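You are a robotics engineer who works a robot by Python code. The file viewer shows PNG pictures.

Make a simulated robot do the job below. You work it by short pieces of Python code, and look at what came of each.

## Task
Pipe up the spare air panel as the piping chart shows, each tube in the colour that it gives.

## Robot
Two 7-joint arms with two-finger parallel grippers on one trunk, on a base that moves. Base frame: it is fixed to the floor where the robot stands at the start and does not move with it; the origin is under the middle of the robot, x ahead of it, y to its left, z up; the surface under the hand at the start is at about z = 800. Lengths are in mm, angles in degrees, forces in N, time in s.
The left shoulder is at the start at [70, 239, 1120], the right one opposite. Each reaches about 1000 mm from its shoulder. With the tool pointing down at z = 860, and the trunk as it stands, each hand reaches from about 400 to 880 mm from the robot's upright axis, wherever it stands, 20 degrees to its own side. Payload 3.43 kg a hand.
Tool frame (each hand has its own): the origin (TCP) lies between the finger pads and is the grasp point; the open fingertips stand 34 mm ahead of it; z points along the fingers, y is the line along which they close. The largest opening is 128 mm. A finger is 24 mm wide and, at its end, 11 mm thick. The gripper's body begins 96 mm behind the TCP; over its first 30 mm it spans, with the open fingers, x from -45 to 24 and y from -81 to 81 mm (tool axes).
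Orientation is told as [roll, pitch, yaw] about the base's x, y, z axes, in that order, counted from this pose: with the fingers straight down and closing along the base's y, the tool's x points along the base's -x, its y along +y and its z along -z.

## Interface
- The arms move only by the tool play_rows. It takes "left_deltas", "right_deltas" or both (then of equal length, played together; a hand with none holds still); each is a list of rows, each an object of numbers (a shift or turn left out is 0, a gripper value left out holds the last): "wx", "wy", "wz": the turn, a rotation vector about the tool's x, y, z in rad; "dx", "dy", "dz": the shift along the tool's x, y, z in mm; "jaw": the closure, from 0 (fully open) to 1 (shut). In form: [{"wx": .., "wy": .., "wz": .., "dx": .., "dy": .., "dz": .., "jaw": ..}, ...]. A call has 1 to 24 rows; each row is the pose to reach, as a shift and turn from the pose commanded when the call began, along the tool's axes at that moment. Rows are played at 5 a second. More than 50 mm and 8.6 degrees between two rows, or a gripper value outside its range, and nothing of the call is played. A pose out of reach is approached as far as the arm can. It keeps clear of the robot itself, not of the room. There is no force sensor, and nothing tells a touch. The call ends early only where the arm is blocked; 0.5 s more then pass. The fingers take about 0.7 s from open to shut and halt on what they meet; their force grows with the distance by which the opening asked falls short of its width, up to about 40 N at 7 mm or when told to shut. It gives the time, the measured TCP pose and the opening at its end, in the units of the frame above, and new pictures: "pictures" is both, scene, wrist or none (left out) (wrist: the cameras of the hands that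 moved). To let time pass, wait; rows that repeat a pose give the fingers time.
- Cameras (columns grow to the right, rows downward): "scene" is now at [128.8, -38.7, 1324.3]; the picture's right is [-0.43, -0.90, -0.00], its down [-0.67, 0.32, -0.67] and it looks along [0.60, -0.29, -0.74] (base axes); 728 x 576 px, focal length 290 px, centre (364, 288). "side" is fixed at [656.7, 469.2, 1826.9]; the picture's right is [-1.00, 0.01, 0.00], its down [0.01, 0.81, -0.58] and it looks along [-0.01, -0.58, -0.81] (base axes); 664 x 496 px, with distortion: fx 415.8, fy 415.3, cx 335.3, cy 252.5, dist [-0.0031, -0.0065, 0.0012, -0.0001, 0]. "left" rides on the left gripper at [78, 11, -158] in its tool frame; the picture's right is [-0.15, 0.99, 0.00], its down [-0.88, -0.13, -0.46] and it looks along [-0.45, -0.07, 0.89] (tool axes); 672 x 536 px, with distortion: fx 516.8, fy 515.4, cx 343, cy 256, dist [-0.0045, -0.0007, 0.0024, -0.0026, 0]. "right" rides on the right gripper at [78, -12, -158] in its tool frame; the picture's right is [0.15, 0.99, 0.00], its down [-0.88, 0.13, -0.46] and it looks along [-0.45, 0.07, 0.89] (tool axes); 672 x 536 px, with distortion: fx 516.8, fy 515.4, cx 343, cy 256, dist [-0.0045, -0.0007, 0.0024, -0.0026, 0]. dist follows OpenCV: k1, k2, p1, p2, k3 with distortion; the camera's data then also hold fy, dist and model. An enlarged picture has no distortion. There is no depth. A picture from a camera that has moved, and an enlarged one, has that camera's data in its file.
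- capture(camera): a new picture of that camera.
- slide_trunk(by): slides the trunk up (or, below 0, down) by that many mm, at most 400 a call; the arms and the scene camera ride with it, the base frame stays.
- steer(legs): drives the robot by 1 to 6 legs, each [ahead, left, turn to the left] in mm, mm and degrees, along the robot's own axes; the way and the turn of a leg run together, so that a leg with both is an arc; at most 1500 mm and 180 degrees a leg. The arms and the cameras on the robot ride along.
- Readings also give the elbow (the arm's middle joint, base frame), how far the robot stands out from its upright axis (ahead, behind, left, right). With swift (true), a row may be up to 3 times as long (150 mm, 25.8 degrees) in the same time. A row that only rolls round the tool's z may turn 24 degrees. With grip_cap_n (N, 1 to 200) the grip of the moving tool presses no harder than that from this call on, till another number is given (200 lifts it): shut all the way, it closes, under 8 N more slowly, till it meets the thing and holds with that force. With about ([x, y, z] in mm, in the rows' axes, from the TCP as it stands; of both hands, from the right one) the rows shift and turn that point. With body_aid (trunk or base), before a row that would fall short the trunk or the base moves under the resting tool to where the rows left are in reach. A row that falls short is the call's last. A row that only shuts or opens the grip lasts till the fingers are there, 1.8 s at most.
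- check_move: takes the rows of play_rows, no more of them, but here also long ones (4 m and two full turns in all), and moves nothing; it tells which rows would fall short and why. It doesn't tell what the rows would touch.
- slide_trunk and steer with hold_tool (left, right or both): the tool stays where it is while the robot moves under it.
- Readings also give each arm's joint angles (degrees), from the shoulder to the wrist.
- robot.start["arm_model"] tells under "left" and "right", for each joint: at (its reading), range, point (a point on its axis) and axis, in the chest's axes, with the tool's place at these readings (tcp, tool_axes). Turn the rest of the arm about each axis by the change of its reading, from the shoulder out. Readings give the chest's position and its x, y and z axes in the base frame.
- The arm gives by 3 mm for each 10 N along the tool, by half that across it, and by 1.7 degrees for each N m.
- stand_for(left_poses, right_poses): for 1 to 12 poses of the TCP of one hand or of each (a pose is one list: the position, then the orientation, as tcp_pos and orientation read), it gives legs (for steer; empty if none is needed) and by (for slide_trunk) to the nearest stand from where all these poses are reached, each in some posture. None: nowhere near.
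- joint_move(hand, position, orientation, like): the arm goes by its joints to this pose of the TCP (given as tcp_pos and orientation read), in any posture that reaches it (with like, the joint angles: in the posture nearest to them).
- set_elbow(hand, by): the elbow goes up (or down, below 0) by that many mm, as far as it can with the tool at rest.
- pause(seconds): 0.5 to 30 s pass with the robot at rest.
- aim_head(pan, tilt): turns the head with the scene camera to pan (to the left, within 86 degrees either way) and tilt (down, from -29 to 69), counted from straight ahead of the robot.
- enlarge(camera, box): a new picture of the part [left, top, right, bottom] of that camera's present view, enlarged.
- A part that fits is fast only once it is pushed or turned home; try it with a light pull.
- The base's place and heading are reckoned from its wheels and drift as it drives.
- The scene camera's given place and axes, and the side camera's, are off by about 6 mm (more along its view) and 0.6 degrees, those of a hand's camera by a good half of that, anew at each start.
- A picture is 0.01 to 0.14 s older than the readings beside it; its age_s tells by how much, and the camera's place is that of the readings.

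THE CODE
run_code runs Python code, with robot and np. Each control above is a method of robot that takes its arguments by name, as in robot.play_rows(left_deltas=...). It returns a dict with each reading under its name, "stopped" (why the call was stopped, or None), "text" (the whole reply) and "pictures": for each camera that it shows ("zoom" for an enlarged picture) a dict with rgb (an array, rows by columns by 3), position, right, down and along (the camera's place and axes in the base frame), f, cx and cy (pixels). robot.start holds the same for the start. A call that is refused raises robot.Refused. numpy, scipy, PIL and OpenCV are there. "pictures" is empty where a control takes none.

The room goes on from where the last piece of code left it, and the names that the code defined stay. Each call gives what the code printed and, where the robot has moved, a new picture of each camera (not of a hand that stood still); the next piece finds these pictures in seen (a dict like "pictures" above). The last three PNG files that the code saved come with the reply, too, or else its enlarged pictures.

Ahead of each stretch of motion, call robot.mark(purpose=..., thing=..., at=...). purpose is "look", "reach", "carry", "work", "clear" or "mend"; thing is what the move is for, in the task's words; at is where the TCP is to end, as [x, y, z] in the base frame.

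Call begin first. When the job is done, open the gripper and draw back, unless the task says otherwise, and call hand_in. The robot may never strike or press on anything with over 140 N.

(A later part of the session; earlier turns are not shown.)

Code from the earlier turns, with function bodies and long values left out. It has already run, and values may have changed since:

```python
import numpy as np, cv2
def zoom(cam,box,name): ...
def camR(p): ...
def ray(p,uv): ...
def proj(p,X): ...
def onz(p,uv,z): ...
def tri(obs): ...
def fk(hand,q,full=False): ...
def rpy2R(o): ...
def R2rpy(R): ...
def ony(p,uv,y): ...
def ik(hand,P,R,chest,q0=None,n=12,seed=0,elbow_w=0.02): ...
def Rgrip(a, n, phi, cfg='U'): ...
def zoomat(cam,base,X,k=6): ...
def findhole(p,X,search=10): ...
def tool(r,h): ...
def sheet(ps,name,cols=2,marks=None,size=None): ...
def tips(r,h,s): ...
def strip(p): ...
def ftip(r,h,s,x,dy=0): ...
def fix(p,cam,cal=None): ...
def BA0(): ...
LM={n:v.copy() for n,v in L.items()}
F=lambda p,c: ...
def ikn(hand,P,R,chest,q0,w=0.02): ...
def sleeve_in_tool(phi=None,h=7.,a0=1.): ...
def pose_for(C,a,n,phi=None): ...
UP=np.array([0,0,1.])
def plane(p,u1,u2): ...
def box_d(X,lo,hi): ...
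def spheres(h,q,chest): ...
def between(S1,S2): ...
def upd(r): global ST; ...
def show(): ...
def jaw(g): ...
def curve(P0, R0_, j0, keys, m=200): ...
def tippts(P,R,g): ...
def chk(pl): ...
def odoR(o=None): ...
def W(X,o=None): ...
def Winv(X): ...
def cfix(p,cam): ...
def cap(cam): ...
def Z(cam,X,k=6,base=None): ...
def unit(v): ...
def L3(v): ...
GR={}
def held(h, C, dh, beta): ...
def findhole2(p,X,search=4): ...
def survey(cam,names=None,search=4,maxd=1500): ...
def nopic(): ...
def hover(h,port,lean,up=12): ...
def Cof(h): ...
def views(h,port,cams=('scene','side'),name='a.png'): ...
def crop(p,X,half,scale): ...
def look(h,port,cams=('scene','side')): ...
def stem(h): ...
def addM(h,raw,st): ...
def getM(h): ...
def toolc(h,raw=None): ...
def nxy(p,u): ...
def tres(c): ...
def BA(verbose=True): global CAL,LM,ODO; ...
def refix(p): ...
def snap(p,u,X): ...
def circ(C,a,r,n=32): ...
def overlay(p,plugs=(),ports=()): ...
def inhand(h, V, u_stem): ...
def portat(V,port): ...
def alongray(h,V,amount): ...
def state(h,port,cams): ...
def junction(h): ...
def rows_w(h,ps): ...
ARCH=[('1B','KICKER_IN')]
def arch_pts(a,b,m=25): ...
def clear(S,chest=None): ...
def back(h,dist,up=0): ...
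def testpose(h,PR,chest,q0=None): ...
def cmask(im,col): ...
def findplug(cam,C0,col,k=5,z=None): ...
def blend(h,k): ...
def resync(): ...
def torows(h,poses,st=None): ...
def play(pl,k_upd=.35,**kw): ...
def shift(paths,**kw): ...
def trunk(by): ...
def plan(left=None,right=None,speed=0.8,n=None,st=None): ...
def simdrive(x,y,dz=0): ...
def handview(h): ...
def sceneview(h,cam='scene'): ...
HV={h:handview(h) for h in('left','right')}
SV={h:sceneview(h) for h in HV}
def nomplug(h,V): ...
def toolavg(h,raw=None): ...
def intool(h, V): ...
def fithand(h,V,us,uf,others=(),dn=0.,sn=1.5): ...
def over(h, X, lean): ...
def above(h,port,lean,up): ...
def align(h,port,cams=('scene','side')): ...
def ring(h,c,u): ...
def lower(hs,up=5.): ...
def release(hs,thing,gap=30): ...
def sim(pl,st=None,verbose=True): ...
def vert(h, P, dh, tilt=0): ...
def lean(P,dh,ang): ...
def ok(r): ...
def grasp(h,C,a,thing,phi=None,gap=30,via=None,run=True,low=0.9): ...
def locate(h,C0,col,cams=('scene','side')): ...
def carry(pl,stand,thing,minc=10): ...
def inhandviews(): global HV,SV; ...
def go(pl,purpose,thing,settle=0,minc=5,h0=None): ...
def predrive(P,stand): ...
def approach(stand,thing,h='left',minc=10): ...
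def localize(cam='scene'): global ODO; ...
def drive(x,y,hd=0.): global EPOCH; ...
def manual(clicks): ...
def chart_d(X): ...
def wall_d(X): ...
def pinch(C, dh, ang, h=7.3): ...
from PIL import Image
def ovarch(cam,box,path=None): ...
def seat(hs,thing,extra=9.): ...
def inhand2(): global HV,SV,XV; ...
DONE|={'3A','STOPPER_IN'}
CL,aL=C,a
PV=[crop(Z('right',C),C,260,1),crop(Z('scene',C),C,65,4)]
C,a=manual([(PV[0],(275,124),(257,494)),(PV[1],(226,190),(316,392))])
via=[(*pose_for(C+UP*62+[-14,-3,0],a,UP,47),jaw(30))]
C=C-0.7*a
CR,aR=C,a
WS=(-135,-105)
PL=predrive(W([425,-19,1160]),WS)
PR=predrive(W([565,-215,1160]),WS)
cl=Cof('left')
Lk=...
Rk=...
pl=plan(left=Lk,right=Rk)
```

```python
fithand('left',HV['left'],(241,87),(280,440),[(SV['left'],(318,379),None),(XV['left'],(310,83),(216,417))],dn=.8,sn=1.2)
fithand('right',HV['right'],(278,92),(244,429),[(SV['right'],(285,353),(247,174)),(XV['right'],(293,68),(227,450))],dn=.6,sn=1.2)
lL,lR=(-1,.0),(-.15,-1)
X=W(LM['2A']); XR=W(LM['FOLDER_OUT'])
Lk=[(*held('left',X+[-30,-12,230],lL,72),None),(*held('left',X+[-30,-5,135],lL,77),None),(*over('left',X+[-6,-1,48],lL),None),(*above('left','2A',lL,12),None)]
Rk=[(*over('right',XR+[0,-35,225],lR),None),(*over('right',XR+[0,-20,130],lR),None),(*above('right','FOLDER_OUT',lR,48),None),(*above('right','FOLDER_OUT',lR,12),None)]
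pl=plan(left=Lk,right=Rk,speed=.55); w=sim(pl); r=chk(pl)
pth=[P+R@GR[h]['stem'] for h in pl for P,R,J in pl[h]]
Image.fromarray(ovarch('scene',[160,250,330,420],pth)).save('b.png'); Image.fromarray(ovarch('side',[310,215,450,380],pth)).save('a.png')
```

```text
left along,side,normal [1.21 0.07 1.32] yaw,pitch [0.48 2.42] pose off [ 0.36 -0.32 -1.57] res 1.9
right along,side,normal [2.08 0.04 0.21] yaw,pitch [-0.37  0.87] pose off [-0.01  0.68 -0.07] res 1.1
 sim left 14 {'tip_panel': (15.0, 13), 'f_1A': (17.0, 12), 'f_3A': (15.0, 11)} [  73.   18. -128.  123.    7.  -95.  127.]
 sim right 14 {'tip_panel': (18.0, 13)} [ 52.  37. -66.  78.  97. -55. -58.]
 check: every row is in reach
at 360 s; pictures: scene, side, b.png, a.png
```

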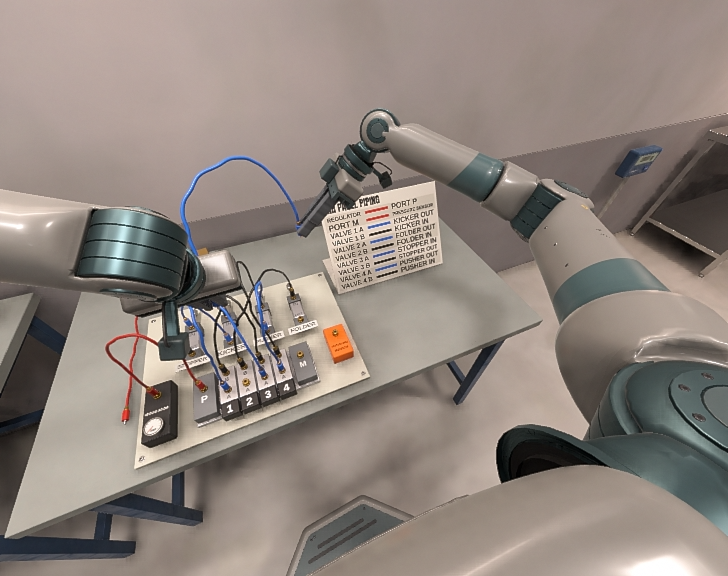

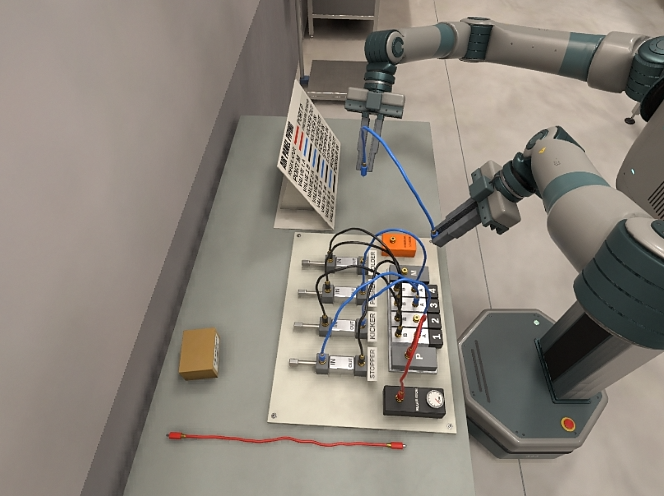

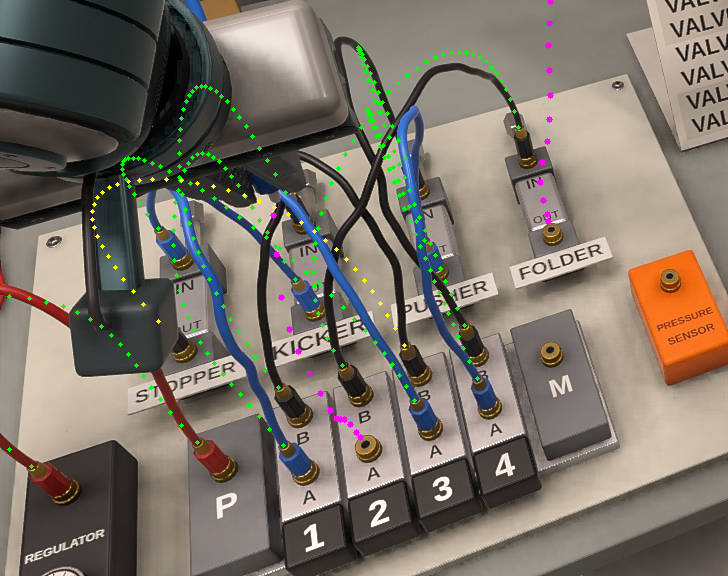

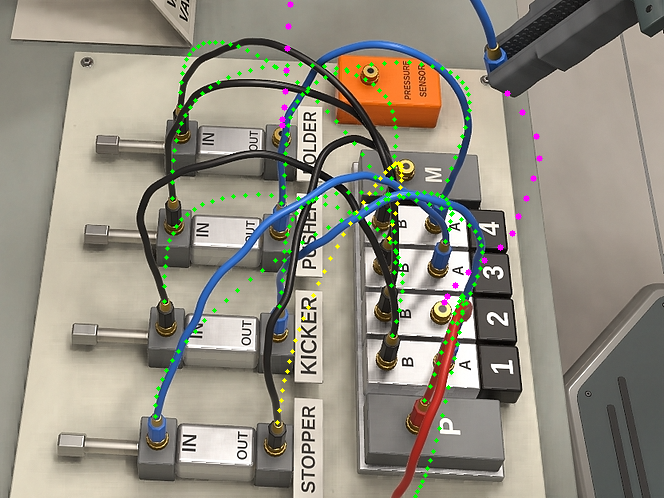

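```python
go(pl,'carry','blue tube to valve 2 A and FOLDER OUT',settle=1)
sheet(align('left','2A')+align('right','FOLDER_OUT'),'a.png',3); show()
```

```text
sim left 15 {'tip_panel': (15.0, 13), 'f_1A': (17.0, 12), 'f_3A': (15.0, 11)} [  72.   19. -127.  123.    7.  -95.  126.]
 sim right 15 {'tip_panel': (18.0, 13)} [ 52.  37. -66.  78.  97. -55. -58.]
 check: every row is in reach
  left err [-3.67 -1.03 -0.18] 0.32 gap 13.4
  right err [-0.54  1.54 -1.  ] 0.29 gap 13.6
left port-stem [  3.33   0.64 -11.81] tilt [-0.1   0.18] seen-vs-reading [0.21 0.41 0.42] port-cmd [  1.31   0.28 -11.92]
    scene ring at [153. 134.]
    side ring at [256. 110.]
right port-stem [  0.39  -0.46 -10.79] tilt [ 0.   -0.27] seen-vs-reading [ 0.07 -0.28 -0.46] port-cmd [  0.16  -0.47 -11.61]
    scene ring at [175. 109.]
    side ring at [216. 112.]
left [406.9 -21.6 910.3] [ -0.4 -50.3   0.5] gap 13.4 q [  73.   19. -128.  125.    7.  -97.  128.] elb [ 354.  250. 1212.]
right [ 559.4 -228.5  914.6] [  0.4 -42.6  81.1] gap 13.6 q [ 53.  36. -67.  79.  96. -55. -56.] elb [ 248. -567. 1143.]
base [-106.6, -95.7, -0.9] chest [-104.4, -97.8, 1355.7] t 363.3
at 363 s; pictures: scene, right, left, side, a.png
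```

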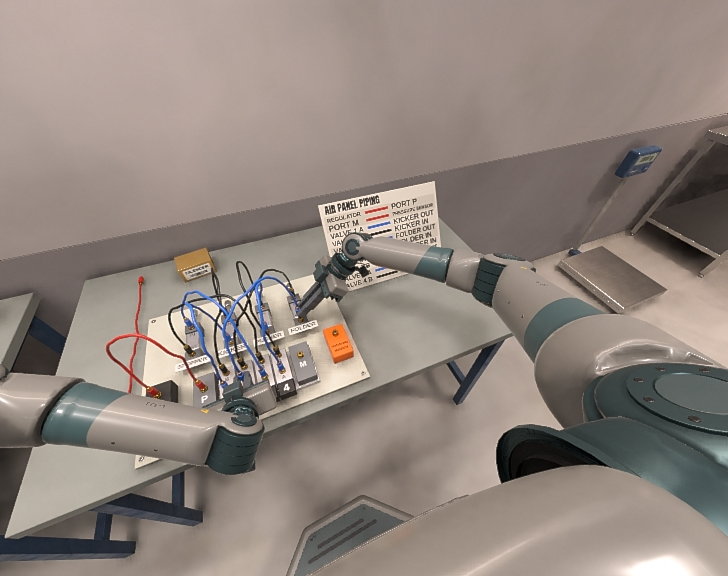

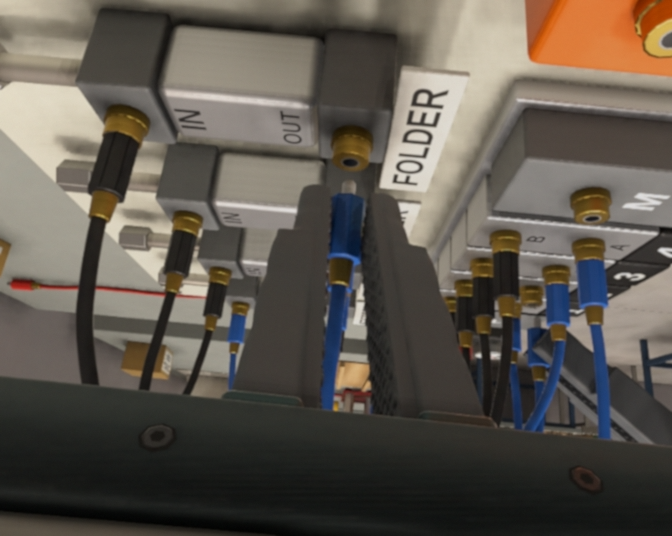

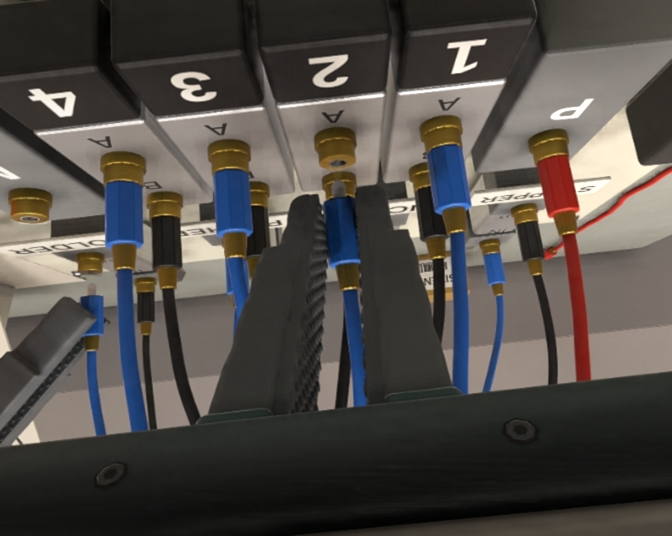

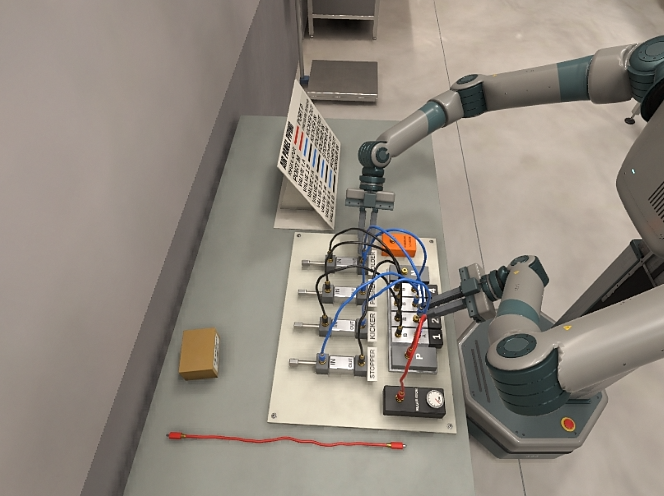

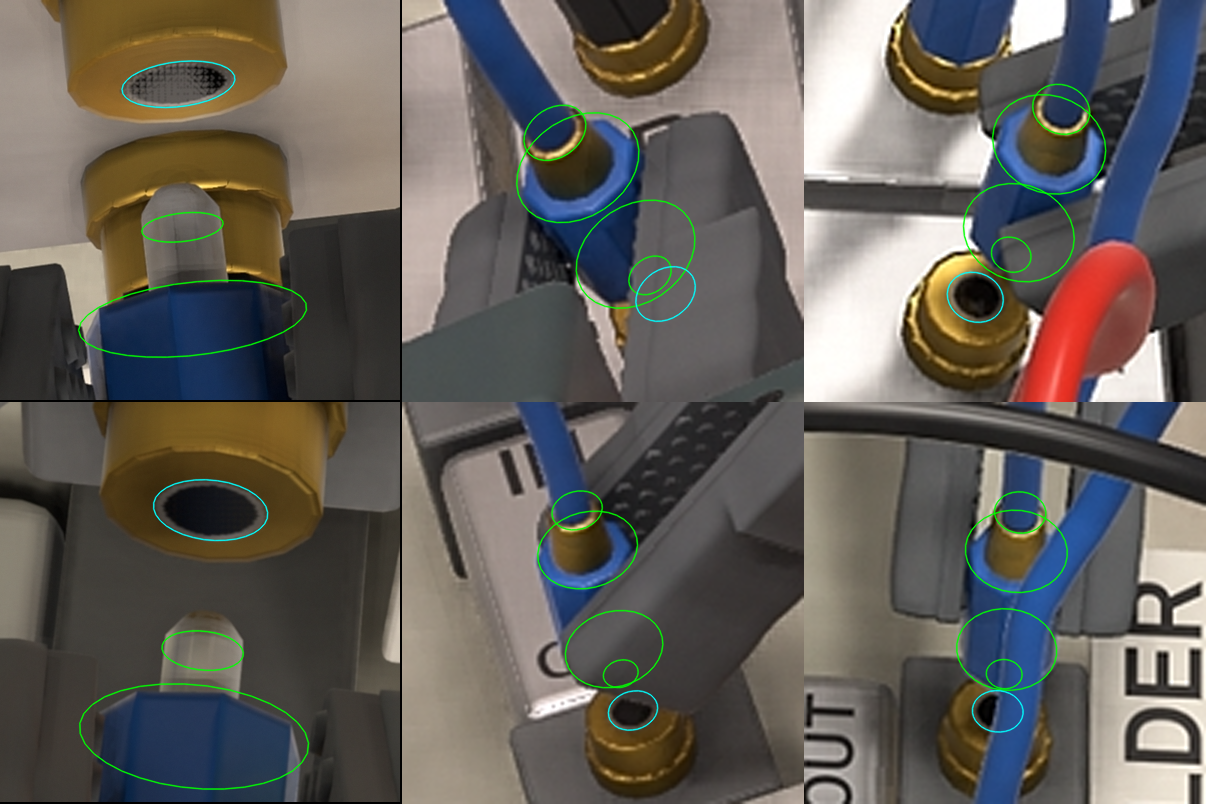

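```python
ring('left','side',(256,111)); ring('right','scene',(172,113))
lower(['left','right'],up=5.5)
sheet(align('left','2A')+align('right','FOLDER_OUT'),'a.png',3)
```

```text
left along ray 0.04 res [-0.01 -0.12] port-stem [  3.29   0.64 -11.79]
right along ray 0.71 res [-0.09 -0.18] port-stem [  0.34  -1.09 -10.45]
 lower left [ 2.29  0.46 -6.35]
 lower right [ 0.23 -1.   -5.41]
left port-stem [ 0.24  0.47 -5.86] tilt [-0.15  0.21] seen-vs-reading [0.12 1.15 0.12] port-cmd [-1.   -0.18 -5.56]
    scene ring at [162. 135.]
    side ring at [227. 132.]
right port-stem [-0.36  0.72 -5.47] tilt [-0.01 -0.24] seen-vs-reading [ 0.21 -0.16 -0.25] port-cmd [-0.1   0.09 -5.96]
    scene ring at [187. 124.]
    side ring at [208. 126.]
at 364 s; pictures: scene, right, left, side, a.png
```

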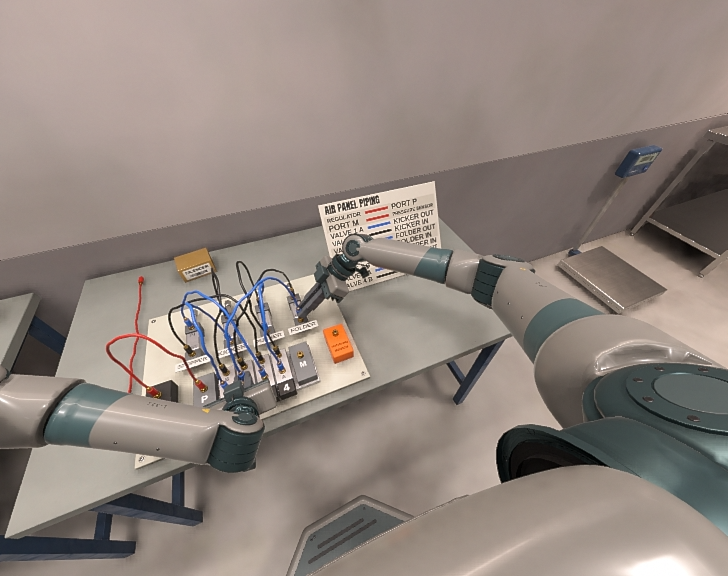

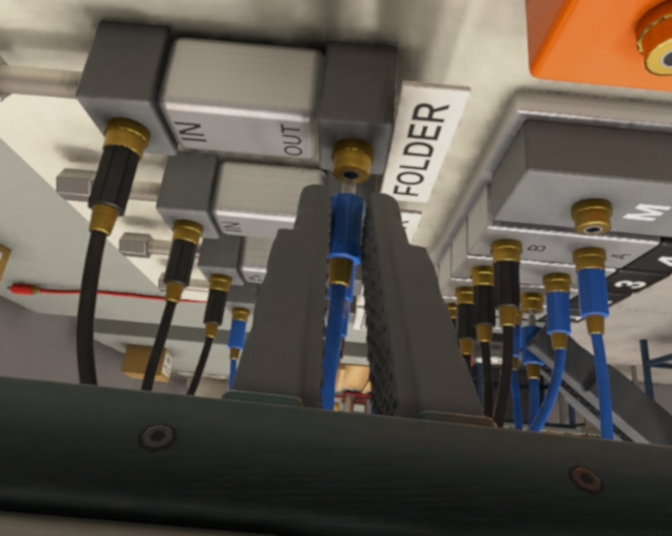

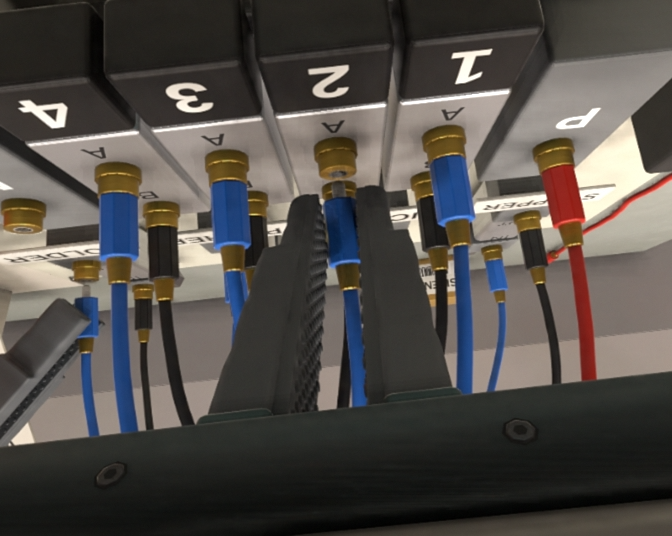

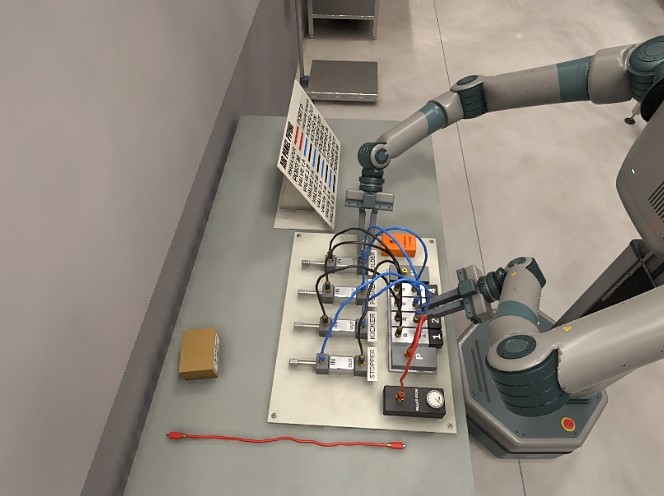

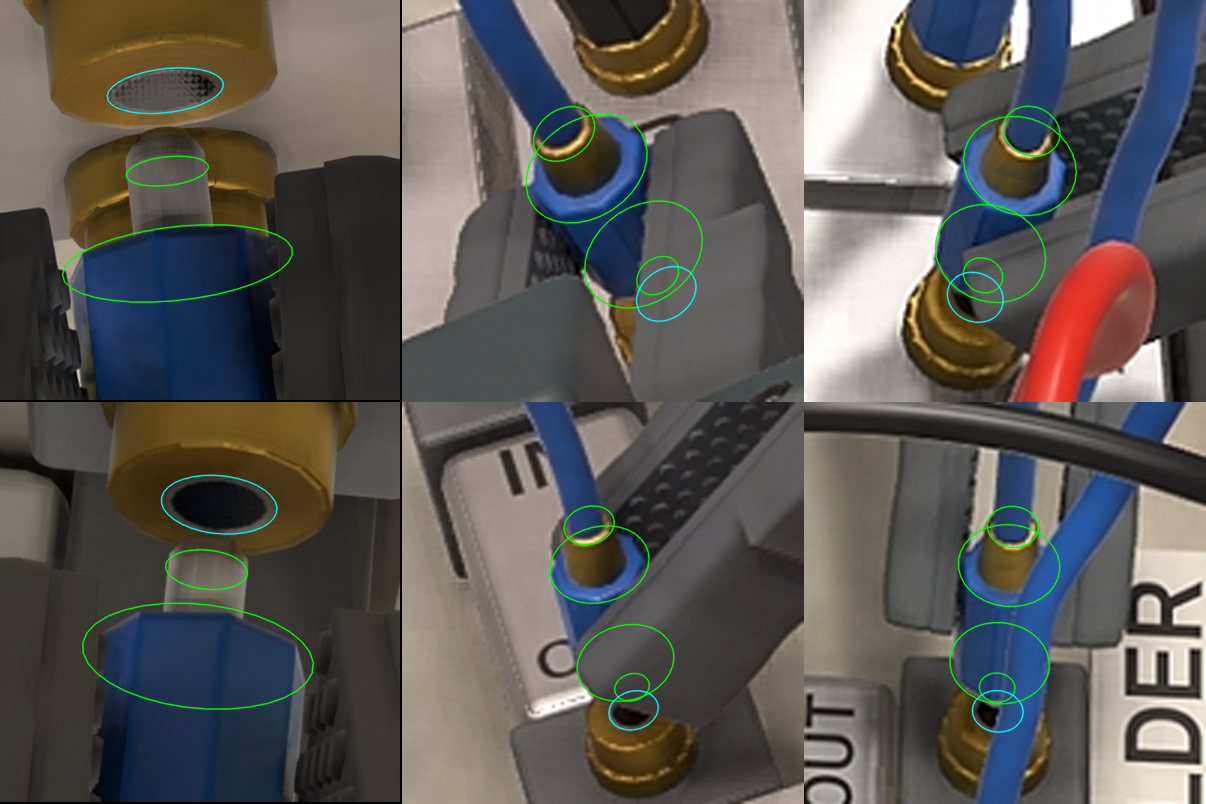

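```python
ring('left','side',(224,135)); ring('right','scene',(185,127))
sheet(seat(['left','right'],'blue tube into valve 2 A and FOLDER OUT'),'a.png',2)
```

```text
left along ray 0.39 res [-0.03 -0.39] port-stem [-0.12  0.5  -5.72]
right along ray 0.51 res [-0.08 -0.14] port-stem [-0.4   0.28 -5.22]
 seat left [-0.58  0.23 -0.  ] -12.3
 seat right [-0.29  0.08 -0.  ] -12.2
left measured-cmd [-1.29 -2.07  1.25] 13.4
right measured-cmd [-0.39 -1.68  1.22] 13.6
at 366 s; pictures: scene, right, left, side, a.png
```

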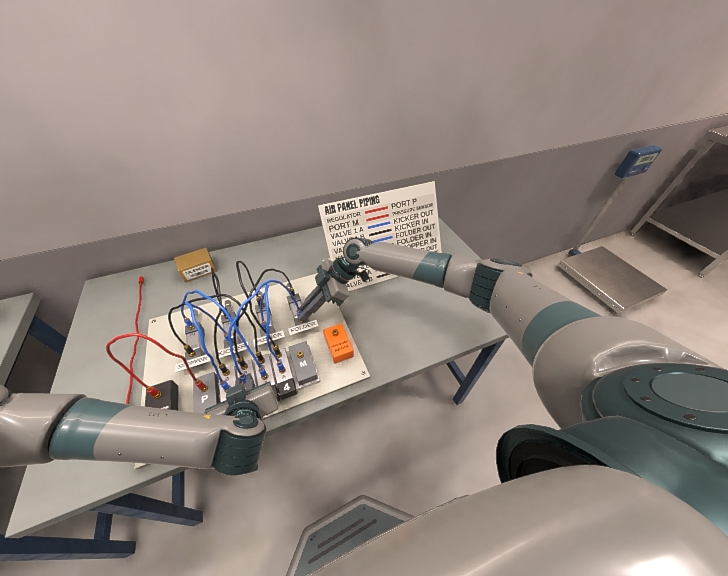

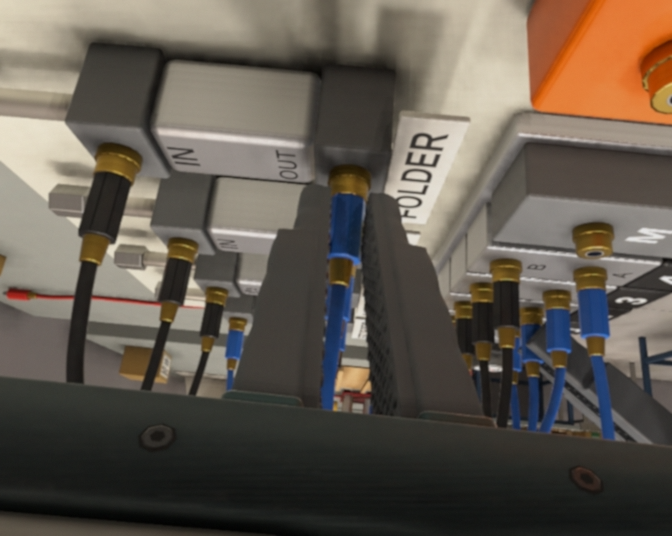

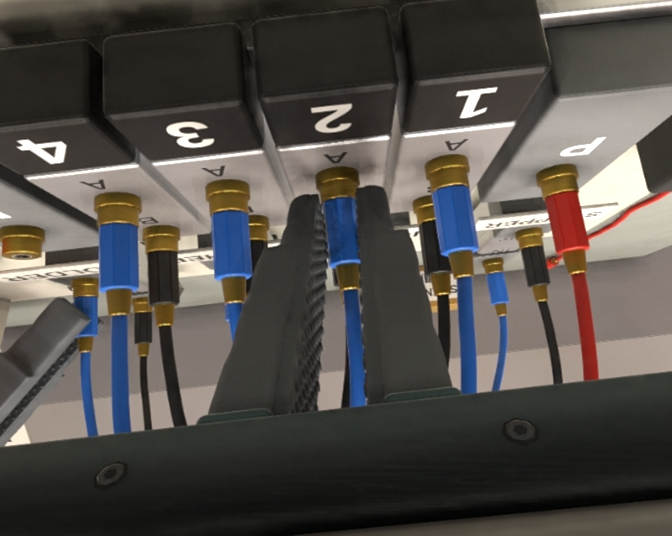

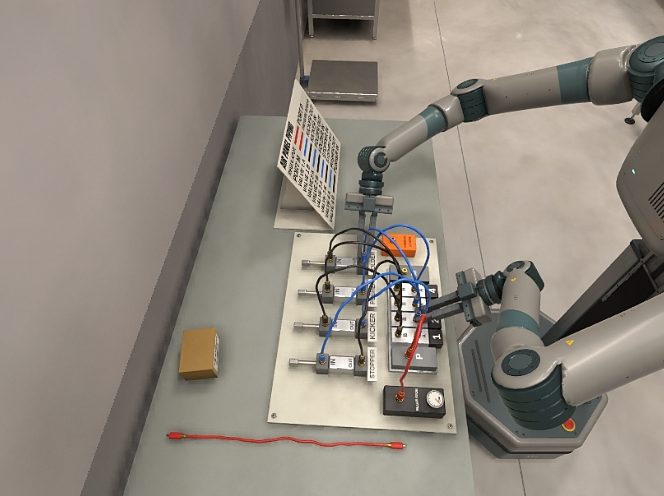

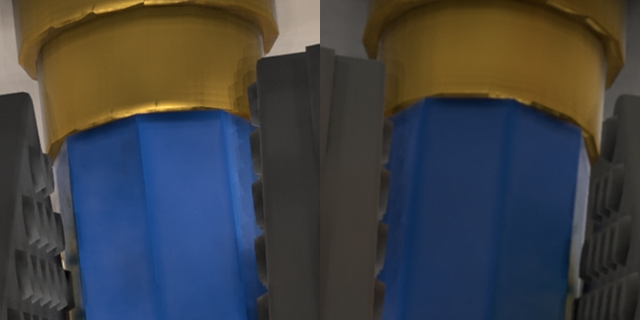

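```python
sheet(release(['left','right'],'blue tube',gap=26),'a.png',2)
DONE|={'2A','FOLDER_OUT'}; ARCH.append(('2A','FOLDER_OUT'))
Cn,an,_=findplug('side',W([518,274,808.3]),'red',6); Cf,af,_=findplug('side',W([1023,245,808.3]),'red',6)
R2=(Winv(Cn[None])[0],an,Winv(Cf[None])[0],af); print(R2)
def dragend(H0,H1,T,L=490):
    T=np.array(T[:2],float)
    for t in np.linspace(0,1,60):
        H=np.array(H0[:2])+t*(np.array(H1[:2])-H0[:2]); d=np.linalg.norm(T-H)
        if d>L: T=H+(T-H)/d*L
    return np.r_[T,808.3],unit(np.r_[T-H,0])
for (bx,by),H in[((80,330),(430,380)),((60,380),(410,380)),((40,400),(385,360)),((0,400),(345,350)),((0,450),(345,380))]:
    ch=[bx+3,by,1352]; T,aa=dragend(Cn,H,Cf); print((bx,by),T,aa)
    testpose('left',pose_for(Cn,an,UP,48),ch,[60,10,-90,90,120,-90,60])
    ql=testpose('left',held('left',[*H,885],-aa,36),ch,[78,-3,-112,111,65,-78,118])
    qr=testpose('right',pose_for(T,aa,UP,42),ch,[60,20,-90,70,60,-80,-40]); print('   gap',between(spheres('left',ql,np.array(ch)),spheres('right',qr,np.array(ch))))
```

```text
side plug [510.44 273.2  808.3 ] a [-1.    0.06  0.  ] d 18.3 area 496 off [-2.72  1.23  0.  ]
  side plug [1018.09  245.09  808.3 ] a [ 1.   -0.05  0.  ] d 18.8 area 548 off [-0.13  1.06  0.  ]
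(array([515.29, 275.24, 808.3 ]), array([-1.  ,  0.06,  0.  ]), array([1022.87,  246.06,  808.3 ]), array([ 1.  , -0.05,  0.  ]))
(80, 330) [905.36 261.12 808.3 ] [ 0.97 -0.24  0.  ]
left [  83.  330. 1352.] err 0.0 [ 61.  -1. -98.  57. 104. -92.  55.] elb [ 521.  530. 1141.] {'panel': 8, 'REG': 66}
left [  83.  330. 1352.] err 0.0 [  71.   21. -107.  126.   68.  -82.   95.] elb [ 535.  697. 1209.] {'chest': 42}
right [  83.  330. 1352.] err 0.0 [ 57.   7. -90.  56.  12. -60. -88.] elb [ 512.   74. 1123.] {'table': 60, 'panel': 7, '1B': 10, 'REG': -18, '1A': 0, '3B': -4, '3A': 34}
   gap 120
(60, 380) [886.03 263.84 808.3 ] [ 0.97 -0.24  0.  ]
left [  63.  380. 1352.] err 0.0 [ 60. -12. -95.  39. 101. -96.  48.] elb [ 485.  503. 1142.] {'panel': 8, 'REG': 66}
left [  63.  380. 1352.] err 0.0 [  71.   14. -107.  121.   69.  -82.   97.] elb [ 528.  693. 1208.] {'chest': 41}
right [  63.  380. 1352.] err 0.0 [ 55.  13. -85.  61.   9. -60. -92.] elb [ 480.   81. 1112.] {'table': 60, 'panel': -3, '1B': 21, 'REG': -44, '1A': -2, '3B': 15, '3A': 46}
   gap 111
(40, 400) [865.48 263.89 808.3 ] [ 0.98 -0.2   0.  ]
left [  43.  400. 1352.] err 1.1 [  59.  -22.  -90.   17.   95. -100.   37.] elb [ 440.  451. 1155.] {'panel': 9, 'REG': 65}
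left [  43.  400. 1352.] err 0.0 [  71.    8. -106.  118.   70.  -82.  101.] elb [ 512.  672. 1204.] {'chest': 36}
right [  43.  400. 1352.] err 0.0 [ 54.  16. -83.  64.   9. -57. -95.] elb [ 453.   77. 1110.] {'table': 60, 'panel': -3, '1B': 30, 'REG': -42, '1A': -5, '3B': 33, '3A': 56}
   gap 99
(0, 400) [827.83 266.49 808.3 ] [ 0.99 -0.17  0.  ]
left [   3.  400. 1352.] err 24.3 [ 61. -22. -90.  14.  96. -99.  34.] elb [ 406.  451. 1166.] {'panel': 22, 'REG': 51}
left [   3.  400. 1352.] err 0.0 [  71.    7. -106.  116.   71.  -82.  103.] elb [ 472.  663. 1202.] {'chest': 35}
right [   3.  400. 1352.] err 0.0 [ 55.  16. -84.  63.  10. -56. -95.] elb [ 415.   75. 1113.] {'table': 60, 'panel': -3, '1B': 57, 'REG': -32, '1A': 7, '3B': 60}
   gap 93
(0, 450) [822.98 272.13 808.3 ] [ 0.98 -0.22  0.  ]
left [   3.  450. 1352.] err 46.2 [ 61. -22. -90.  20.  97. -96.  40.] elb [ 406.  501. 1166.] {'panel': 33, 'REG': 49}
left [   3.  450. 1352.] err 0.0 [  71.    4. -105.  114.   72.  -82.  100.] elb [ 472.  692. 1203.] {'chest': 36}
right [   3.  450. 1352.] err 0.0 [ 55.  20. -85.  66.  10. -57. -93.] elb [ 409.   96. 1117.] {'table': 60, 'panel': -3, 'REG': -37, '1A': 27}
   gap 100
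at 367 s; pictures: scene, right, left, side, a.png
```

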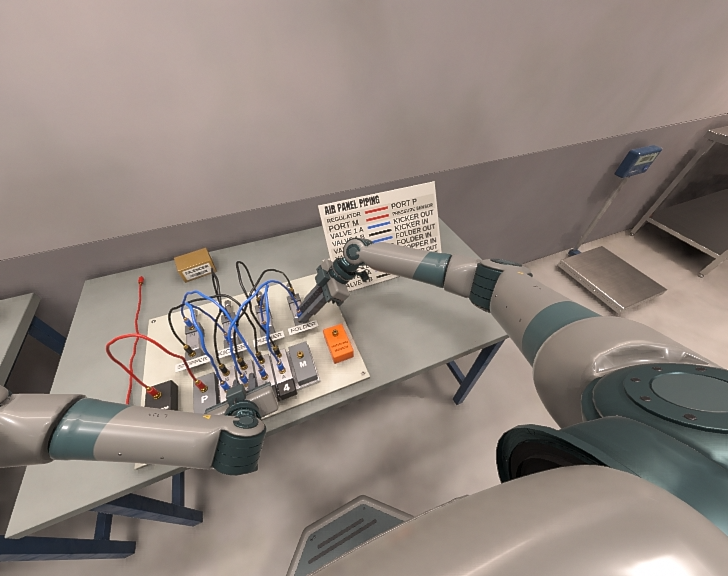

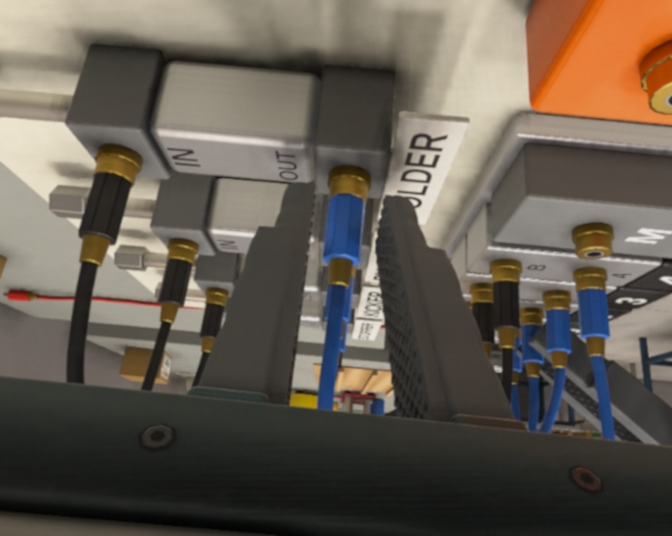

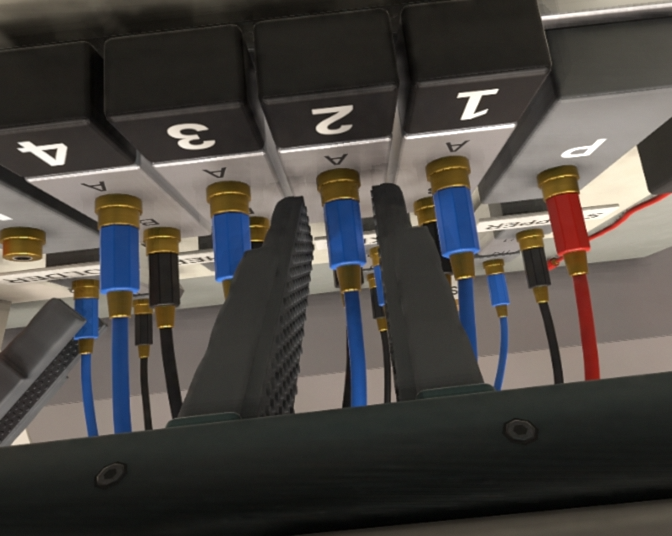

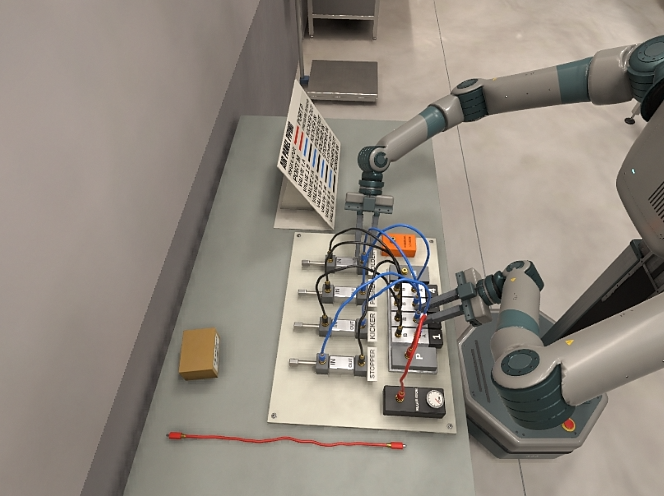

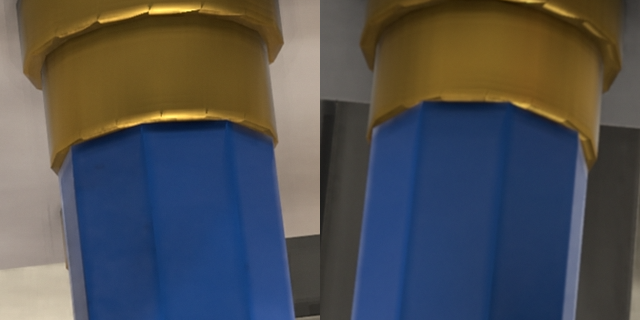

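```python
T,aa=Cf+[-6,3,0],unit([1,-.1,0])
for (bx,by) in[(230,120),(250,100),(260,120),(270,80),(240,60)]:
  for cz in(1352,1385):
    ch=[bx+3,by,cz]; print((bx,by))
    qr=testpose('right',pose_for(T,aa,UP,42),ch,[65,5,-105,50,30,-60,-80])
  ch=[bx+3,by,1352]
  testpose('left',pose_for(Cn,an,UP,48),ch,[60,10,-90,90,120,-90,60])
  ql=testpose('left',held('left',[545,360,885],(-1,.25),36),ch,[78,-3,-112,111,65,-78,118]); print('   gap',between(spheres('left',ql,np.array(ch)),spheres('right',qr,np.array(ch))))
TA=cfix(robot.enlarge(camera='scene',box=[100,440,260,570])['pictures']['zoom'],'scene'); Image.fromarray(TA['rgb']).save('a.png')
```

```text
(230, 120)
right [ 233.  120. 1352.] err 0.0 [ 53. -14. -85.  40.   4. -59. -94.] elb [ 629.   15. 1111.] {'table': 60, '1B': -32, '1A': 7, '4B': 61, '4A': 66, '3B': 17, '2B': 69, '3A': 6}
(230, 120)
right [ 233.  120. 1385.] err 0.0 [ 51. -18. -84.  29.   1. -51. -93.] elb [ 612.   46. 1140.] {'table': 60, '1B': 0, '1A': 23, '3B': 14, '3A': 25}
left [ 233.  120. 1352.] err 0.0 [  57.   33. -102.  105.   95.  -83.   68.] elb [ 612.  567. 1140.] {'panel': 8, 'REG': 66}
left [ 233.  120. 1352.] err 0.0 [  62.   53. -101.  140.   59.  -84.   76.] elb [ 545.  686. 1213.] {}
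   gap 119
(250, 100)
right [ 253.  100. 1352.] err 0.0 [ 52. -15. -85.  42.   3. -62. -93.] elb [ 642.    3. 1107.] {'table': 60, '1B': -33, '1A': 14, '4B': 51, '4A': 57, '3B': 30, '2B': 63, '3A': 12}
(250, 100)
right [ 253.  100. 1385.] err 0.0 [ 50. -19. -84.  31.   0. -54. -92.] elb [ 625.   31. 1135.] {'table': 60, '1B': -6, '1A': 23, '3B': 22, '3A': 24}
left [ 253.  100. 1352.] err 0.0 [  55.   36. -102.  109.   93.  -83.   69.] elb [ 617.  568. 1140.] {'panel': 8, 'REG': 66}
left [ 253.  100. 1352.] err 0.0 [  61.   57. -103.  143.   56.  -83.   76.] elb [ 543.  685. 1221.] {}
   gap 129
(260, 120)
right [ 263.  120. 1352.] err 0.0 [ 51. -10. -85.  51.   2. -65. -92.] elb [ 656.  -10. 1095.] {'table': 60, '1B': -35, '1A': 20, '4B': 38, '4A': 53, '3B': 37, '2B': 57, '3A': 19}
(260, 120)
right [ 263.  120. 1385.] err 0.0 [ 49. -13. -84.  42.  -0. -60. -91.] elb [ 642.   10. 1119.] {'table': 60, '1B': -21, '1A': 21, '4B': 61, '3B': 33, '3A': 20}
left [ 263.  120. 1352.] err 0.0 [  55.   34. -102.  109.   92.  -82.   72.] elb [ 631.  574. 1132.] {'panel': 8, 'REG': 66}
left [ 263.  120. 1352.] err 4.8 [  67.   52. -112.  143.   56.  -80.   82.] elb [ 589.  682. 1230.] {'chest': 58}
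   gap 139
(270, 80)
right [ 273.   80. 1352.] err 0.0 [ 51. -16. -85.  43.   2. -64. -91.] elb [ 654.   -6. 1103.] {'table': 60, '1B': -29, '1A': 23, '4B': 43, '4A': 52, '3B': 42, '2B': 60, '3A': 20}
(270, 80)
right [ 273.   80. 1385.] err 0.0 [ 49. -20. -85.  33.  -1. -57. -90.] elb [ 637.   19. 1131.] {'table': 60, '1B': -10, '1A': 26, '3B': 31, '3A': 26}
left [ 273.   80. 1352.] err 0.0 [  54.   39. -102.  112.   90.  -83.   70.] elb [ 619.  569. 1139.] {'panel': 8, 'REG': 66}
left [ 273.   80. 1352.] err 9.7 [  74.   58. -121.  143.   55.  -73.   78.] elb [ 575.  671. 1267.] {}
   gap 131
(240, 60)
right [ 243.   60. 1352.] err 9.8 [ 54. -22. -90.  30.   8. -55. -91.] elb [ 624.   13. 1130.] {'table': 63, '1B': -18, '1A': 14, '4B': 65, '4A': 66, '3B': 21, '3A': 20}
(240, 60)
right [ 243.   60. 1385.] err 21.8 [ 52. -22. -90.  27.   5. -51. -90.] elb [ 614.   13. 1150.] {'table': 67, '1B': -2, '1A': 22, '3B': 27, '3A': 36}
left [ 243.   60. 1352.] err 0.0 [  56.   41. -102.  108.   93.  -84.   64.] elb [ 593.  556. 1153.] {'panel': 8, 'REG': 66}
left [ 243.   60. 1352.] err 0.0 [ 56.  64. -95. 141.  58. -82.  66.] elb [ 486.  674. 1229.] {}
   gap 133
at 367 s; pictures: a.png
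```

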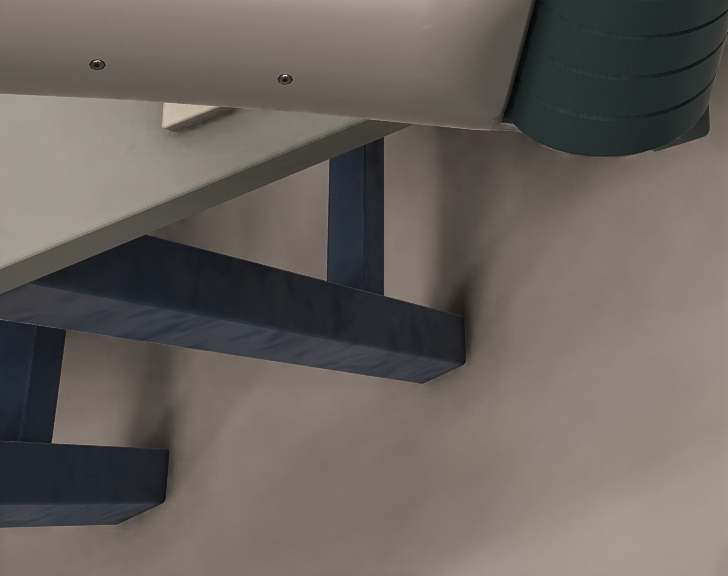

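```python
print('foot',onz(TA,(465,362),0),onz(TA,(423,383),0),onz(TA,(165,500),0))
A_=(20,200)
testpose('left',pose_for(Cn,an,UP,48),[23,200,1352],[60,10,-90,90,120,-90,60])
for B_,H0 in[((-180,480),(440,310)),((-160,480),(420,300)),((-140,500),(400,300)),((-180,440),(420,300))]:
    H=np.array(H0)+np.array(B_)-A_; T,aa=dragend(Cn,H0,Cf); T,aa=dragend(H0,H,T); ch=[B_[0]+3,B_[1],1352]; print(B_,H,T,aa)
    ql=testpose('left',held('left',[*H,885],-aa,36),ch,[78,-3,-112,111,65,-78,118])
    qr=testpose('right',pose_for(T,aa,UP,42),ch,[60,20,-90,70,60,-80,-40]); print('   gap',between(spheres('left',ql,np.array(ch)),spheres('right',qr,np.array(ch))))
J=jaw(30)
Lk=[(*back('left',25),None),(*lean([368,-22,945],(-1,0),28),None),(*lean([345,-20,1050],(-1,0),8),J),(*lean([345,-16,1185],(-1,0),-8),J)]
Rk=[(*back('right',38),None),(*lean([545,-280,990],(-.15,-1),38),None),(*lean([500,-300,1100],(0,-1),20),J),(*lean([440,-310,1190],(.2,-1),0),J)]
pl=plan(left=Lk,right=Rk); w=sim(pl); r=chk(pl)
```

```text
foot [402.67 410.19   0.  ] [403.97 446.97   0.  ] [420.43 659.77   0.  ]
left [  23.  200. 1352.] err 0.0 [  64.    9. -100.   56.  106.  -95.   43.] elb [ 473.  480. 1162.] {'panel': 8, 'REG': 66}
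(-180, 480) [240 590] [665.82 347.57 808.3 ] [ 0.87 -0.49  0.  ]
left [-177.  480. 1352.] err 0.0 [  73.   30. -105.  120.   71.  -81.   64.] elb [ 257.  908. 1230.] {}
right [-177.  480. 1352.] err 0.0 [ 57.   3. -84.  44.  12. -64. -85.] elb [ 253.  251. 1124.] {'table': 60}
   gap 133
(-160, 480) [240 580] [666.31 338.43 808.3 ] [ 0.87 -0.49  0.  ]
left [-157.  480. 1352.] err 0.0 [  73.   28. -106.  123.   70.  -81.   69.] elb [ 281.  898. 1227.] {}
right [-157.  480. 1352.] err 0.0 [ 59.   7. -91.  52.  15. -67. -80.] elb [ 276.  220. 1130.] {'table': 60}
   gap 149
(-140, 500) [240 600] [656.79 342.34 808.3 ] [ 0.85 -0.53  0.  ]
left [-137.  500. 1352.] err 0.0 [  72.   28. -107.  126.   68.  -82.   70.] elb [ 301.  916. 1224.] {}
right [-137.  500. 1352.] err 0.0 [ 59.  11. -95.  61.  17. -73. -74.] elb [ 295.  209. 1134.] {'table': 60}
   gap 168
(-180, 440) [220 540] [661.9  328.28 808.3 ] [ 0.9  -0.43  0.  ]
left [-177.  440. 1352.] err 0.0 [  72.   29. -105.  123.   70.  -81.   72.] elb [ 260.  860. 1226.] {}
right [-177.  440. 1352.] err 0.0 [ 57.   4. -84.  47.  11. -63. -86.] elb [ 250.  208. 1120.] {'table': 60}
   gap 130
 sim left 13 {'tip_panel': (3.0, 0), 'f_1A': (16.0, 0), 'f_3A': (11.0, 0), 'f_2A': (11.0, 0)} [ 96.  29. -87. 119. 106. -93.  92.]
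 sim right 13 {'tip_panel': (11.0, 0), 'f_2A': (16.0, 0)} [  89.   44.  -78.  113.   94. -101.  -32.]
 check: every row is in reach
at 367 s; pictures: scene, side
```

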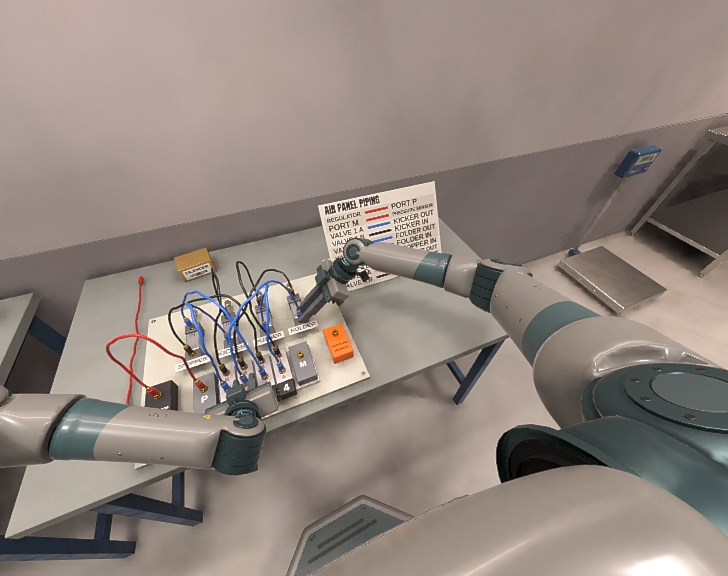

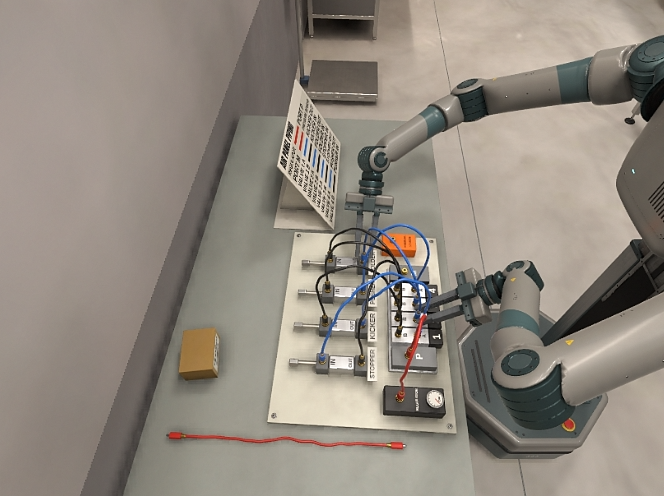

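```python
go(pl,'clear','blue tube')
approach((20,200),'red tube'); show()
C,a,os_=locate('left',W(R2[0]),'red'); sheet(os_,'a.png',3); print(C,a)
```

```text
sim left 13 {'tip_panel': (3.0, 0), 'f_1A': (16.0, 0), 'f_3A': (11.0, 0), 'f_2A': (11.0, 0)} [ 96.  29. -87. 119. 106. -93.  92.]
 sim right 13 {'tip_panel': (11.0, 0), 'f_2A': (16.0, 0)} [  89.   44.  -78.  113.   94. -101.  -32.]
 check: every row is in reach
  left err [ 0.5 -1.1 -1.3] 0.14 gap 29.4
  right err [-0.5  0.2  2.3] 0.28 gap 29.4
 drive {('right', '4A'): 58}
 base [25.1, 203.7, -1.6]
 odo [-3.61  3.35  0.04] n 2 res max 0.06
left [ 476.7  282.4 1183. ] [-0.4  8.1 -0.7] gap 29.4 q [ 99.  30. -91. 121. 106. -89.  92.] elb [ 484.  617. 1421.]
right [ 568.9  -10.6 1191.3] [  0.    0.3 100.7] gap 29.4 q [  88.   42.  -77.  113.   93. -102.  -31.] elb [ 413. -312. 1362.]
base [25.1, 203.7, -1.6] chest [27.9, 207.6, 1361.7] t 372.1
  left plug [512.21 277.61 808.3 ] a [-1.    0.06  0.  ] d 18.0 area 378 off [ 0.73 -0.95 -0.  ]
  scene plug [513.22 277.35 808.3 ] a [-1.    0.05  0.  ] d 18.7 area 532 off [ 1.02 -0.25  0.  ]
  side plug [511.57 278.48 808.3 ] a [-1.    0.06  0.  ] d 18.3 area 499 off [-0.64  0.87  0.  ]
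[512.33 277.81 808.3 ] [-1.    0.06  0.  ]
at 372 s; pictures: scene, right, left, side, a.png
```

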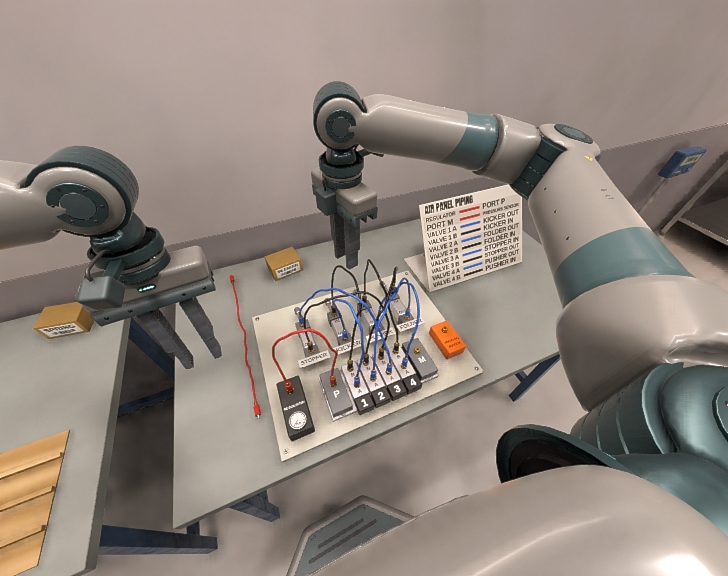

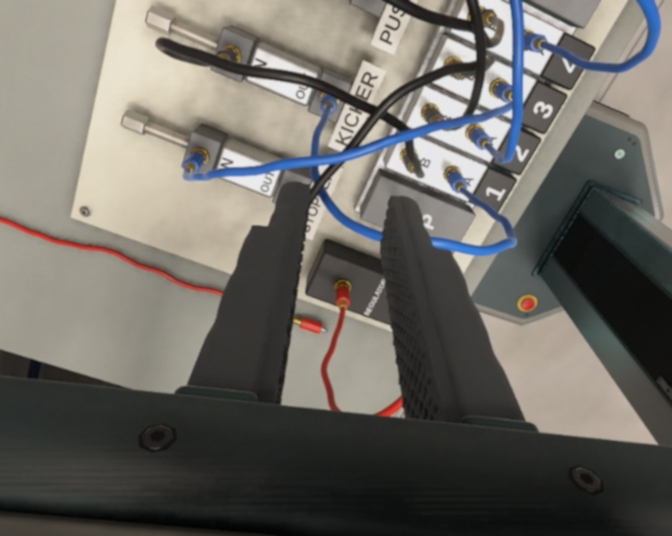

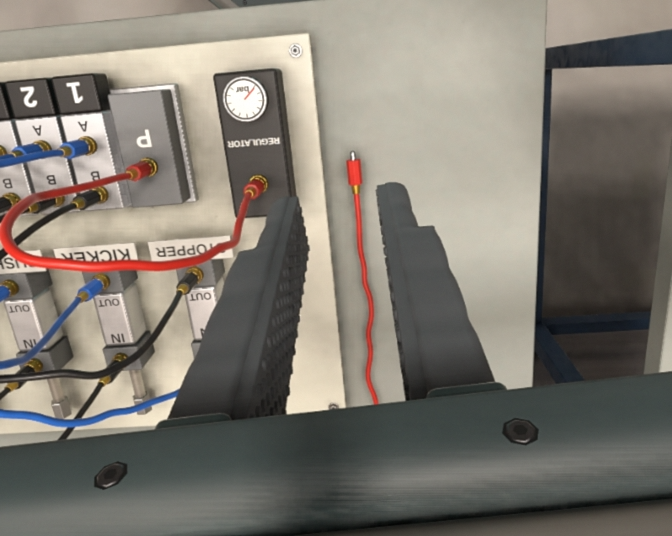

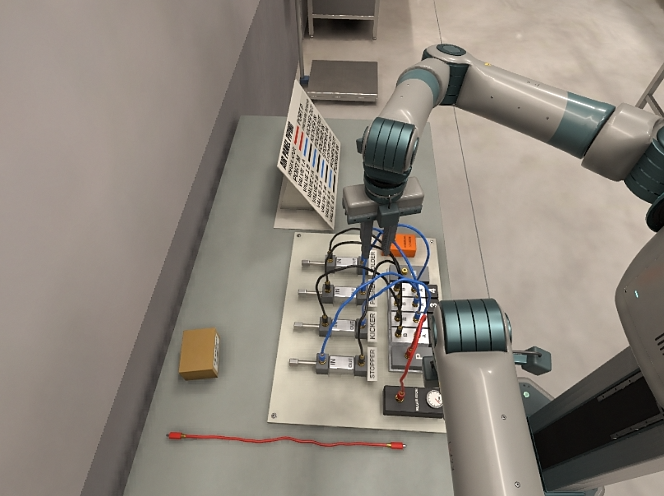

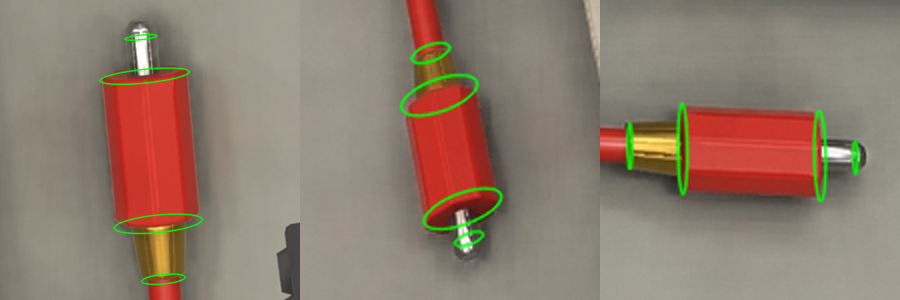

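```python
C=C-1.0*a
via=[(*pose_for(C+[15,32,170],a,UP,60),jaw(28)),(*pose_for(C+[6,10,65],a,UP,49),jaw(28))]
w=grasp('left',C,a,'red tube',phi=48,gap=28,via=via,run=False)
print({k:v for k,v in w.items() if v[0]<70})
Image.fromarray(ovarch('left',[0,60,400,380])).save('a.png')
```

```text
sim left 15 {'tipz': (800.4, 13), 'panel': (7.0, 13)} [  65.    8. -103.   54.  108.  -93.   42.]
 check: every row is in reach
{('left', 'ikerr'): (0, 0), ('left', 'lim'): (21, 10), ('left', 'tip_panel'): (37, 12), ('left', 'f_REG'): (60, 11), ('left', 'panel'): (7, 13), ('left', 'REG'): (65, 8)}
at 372 s; pictures: scene, side, a.png
```

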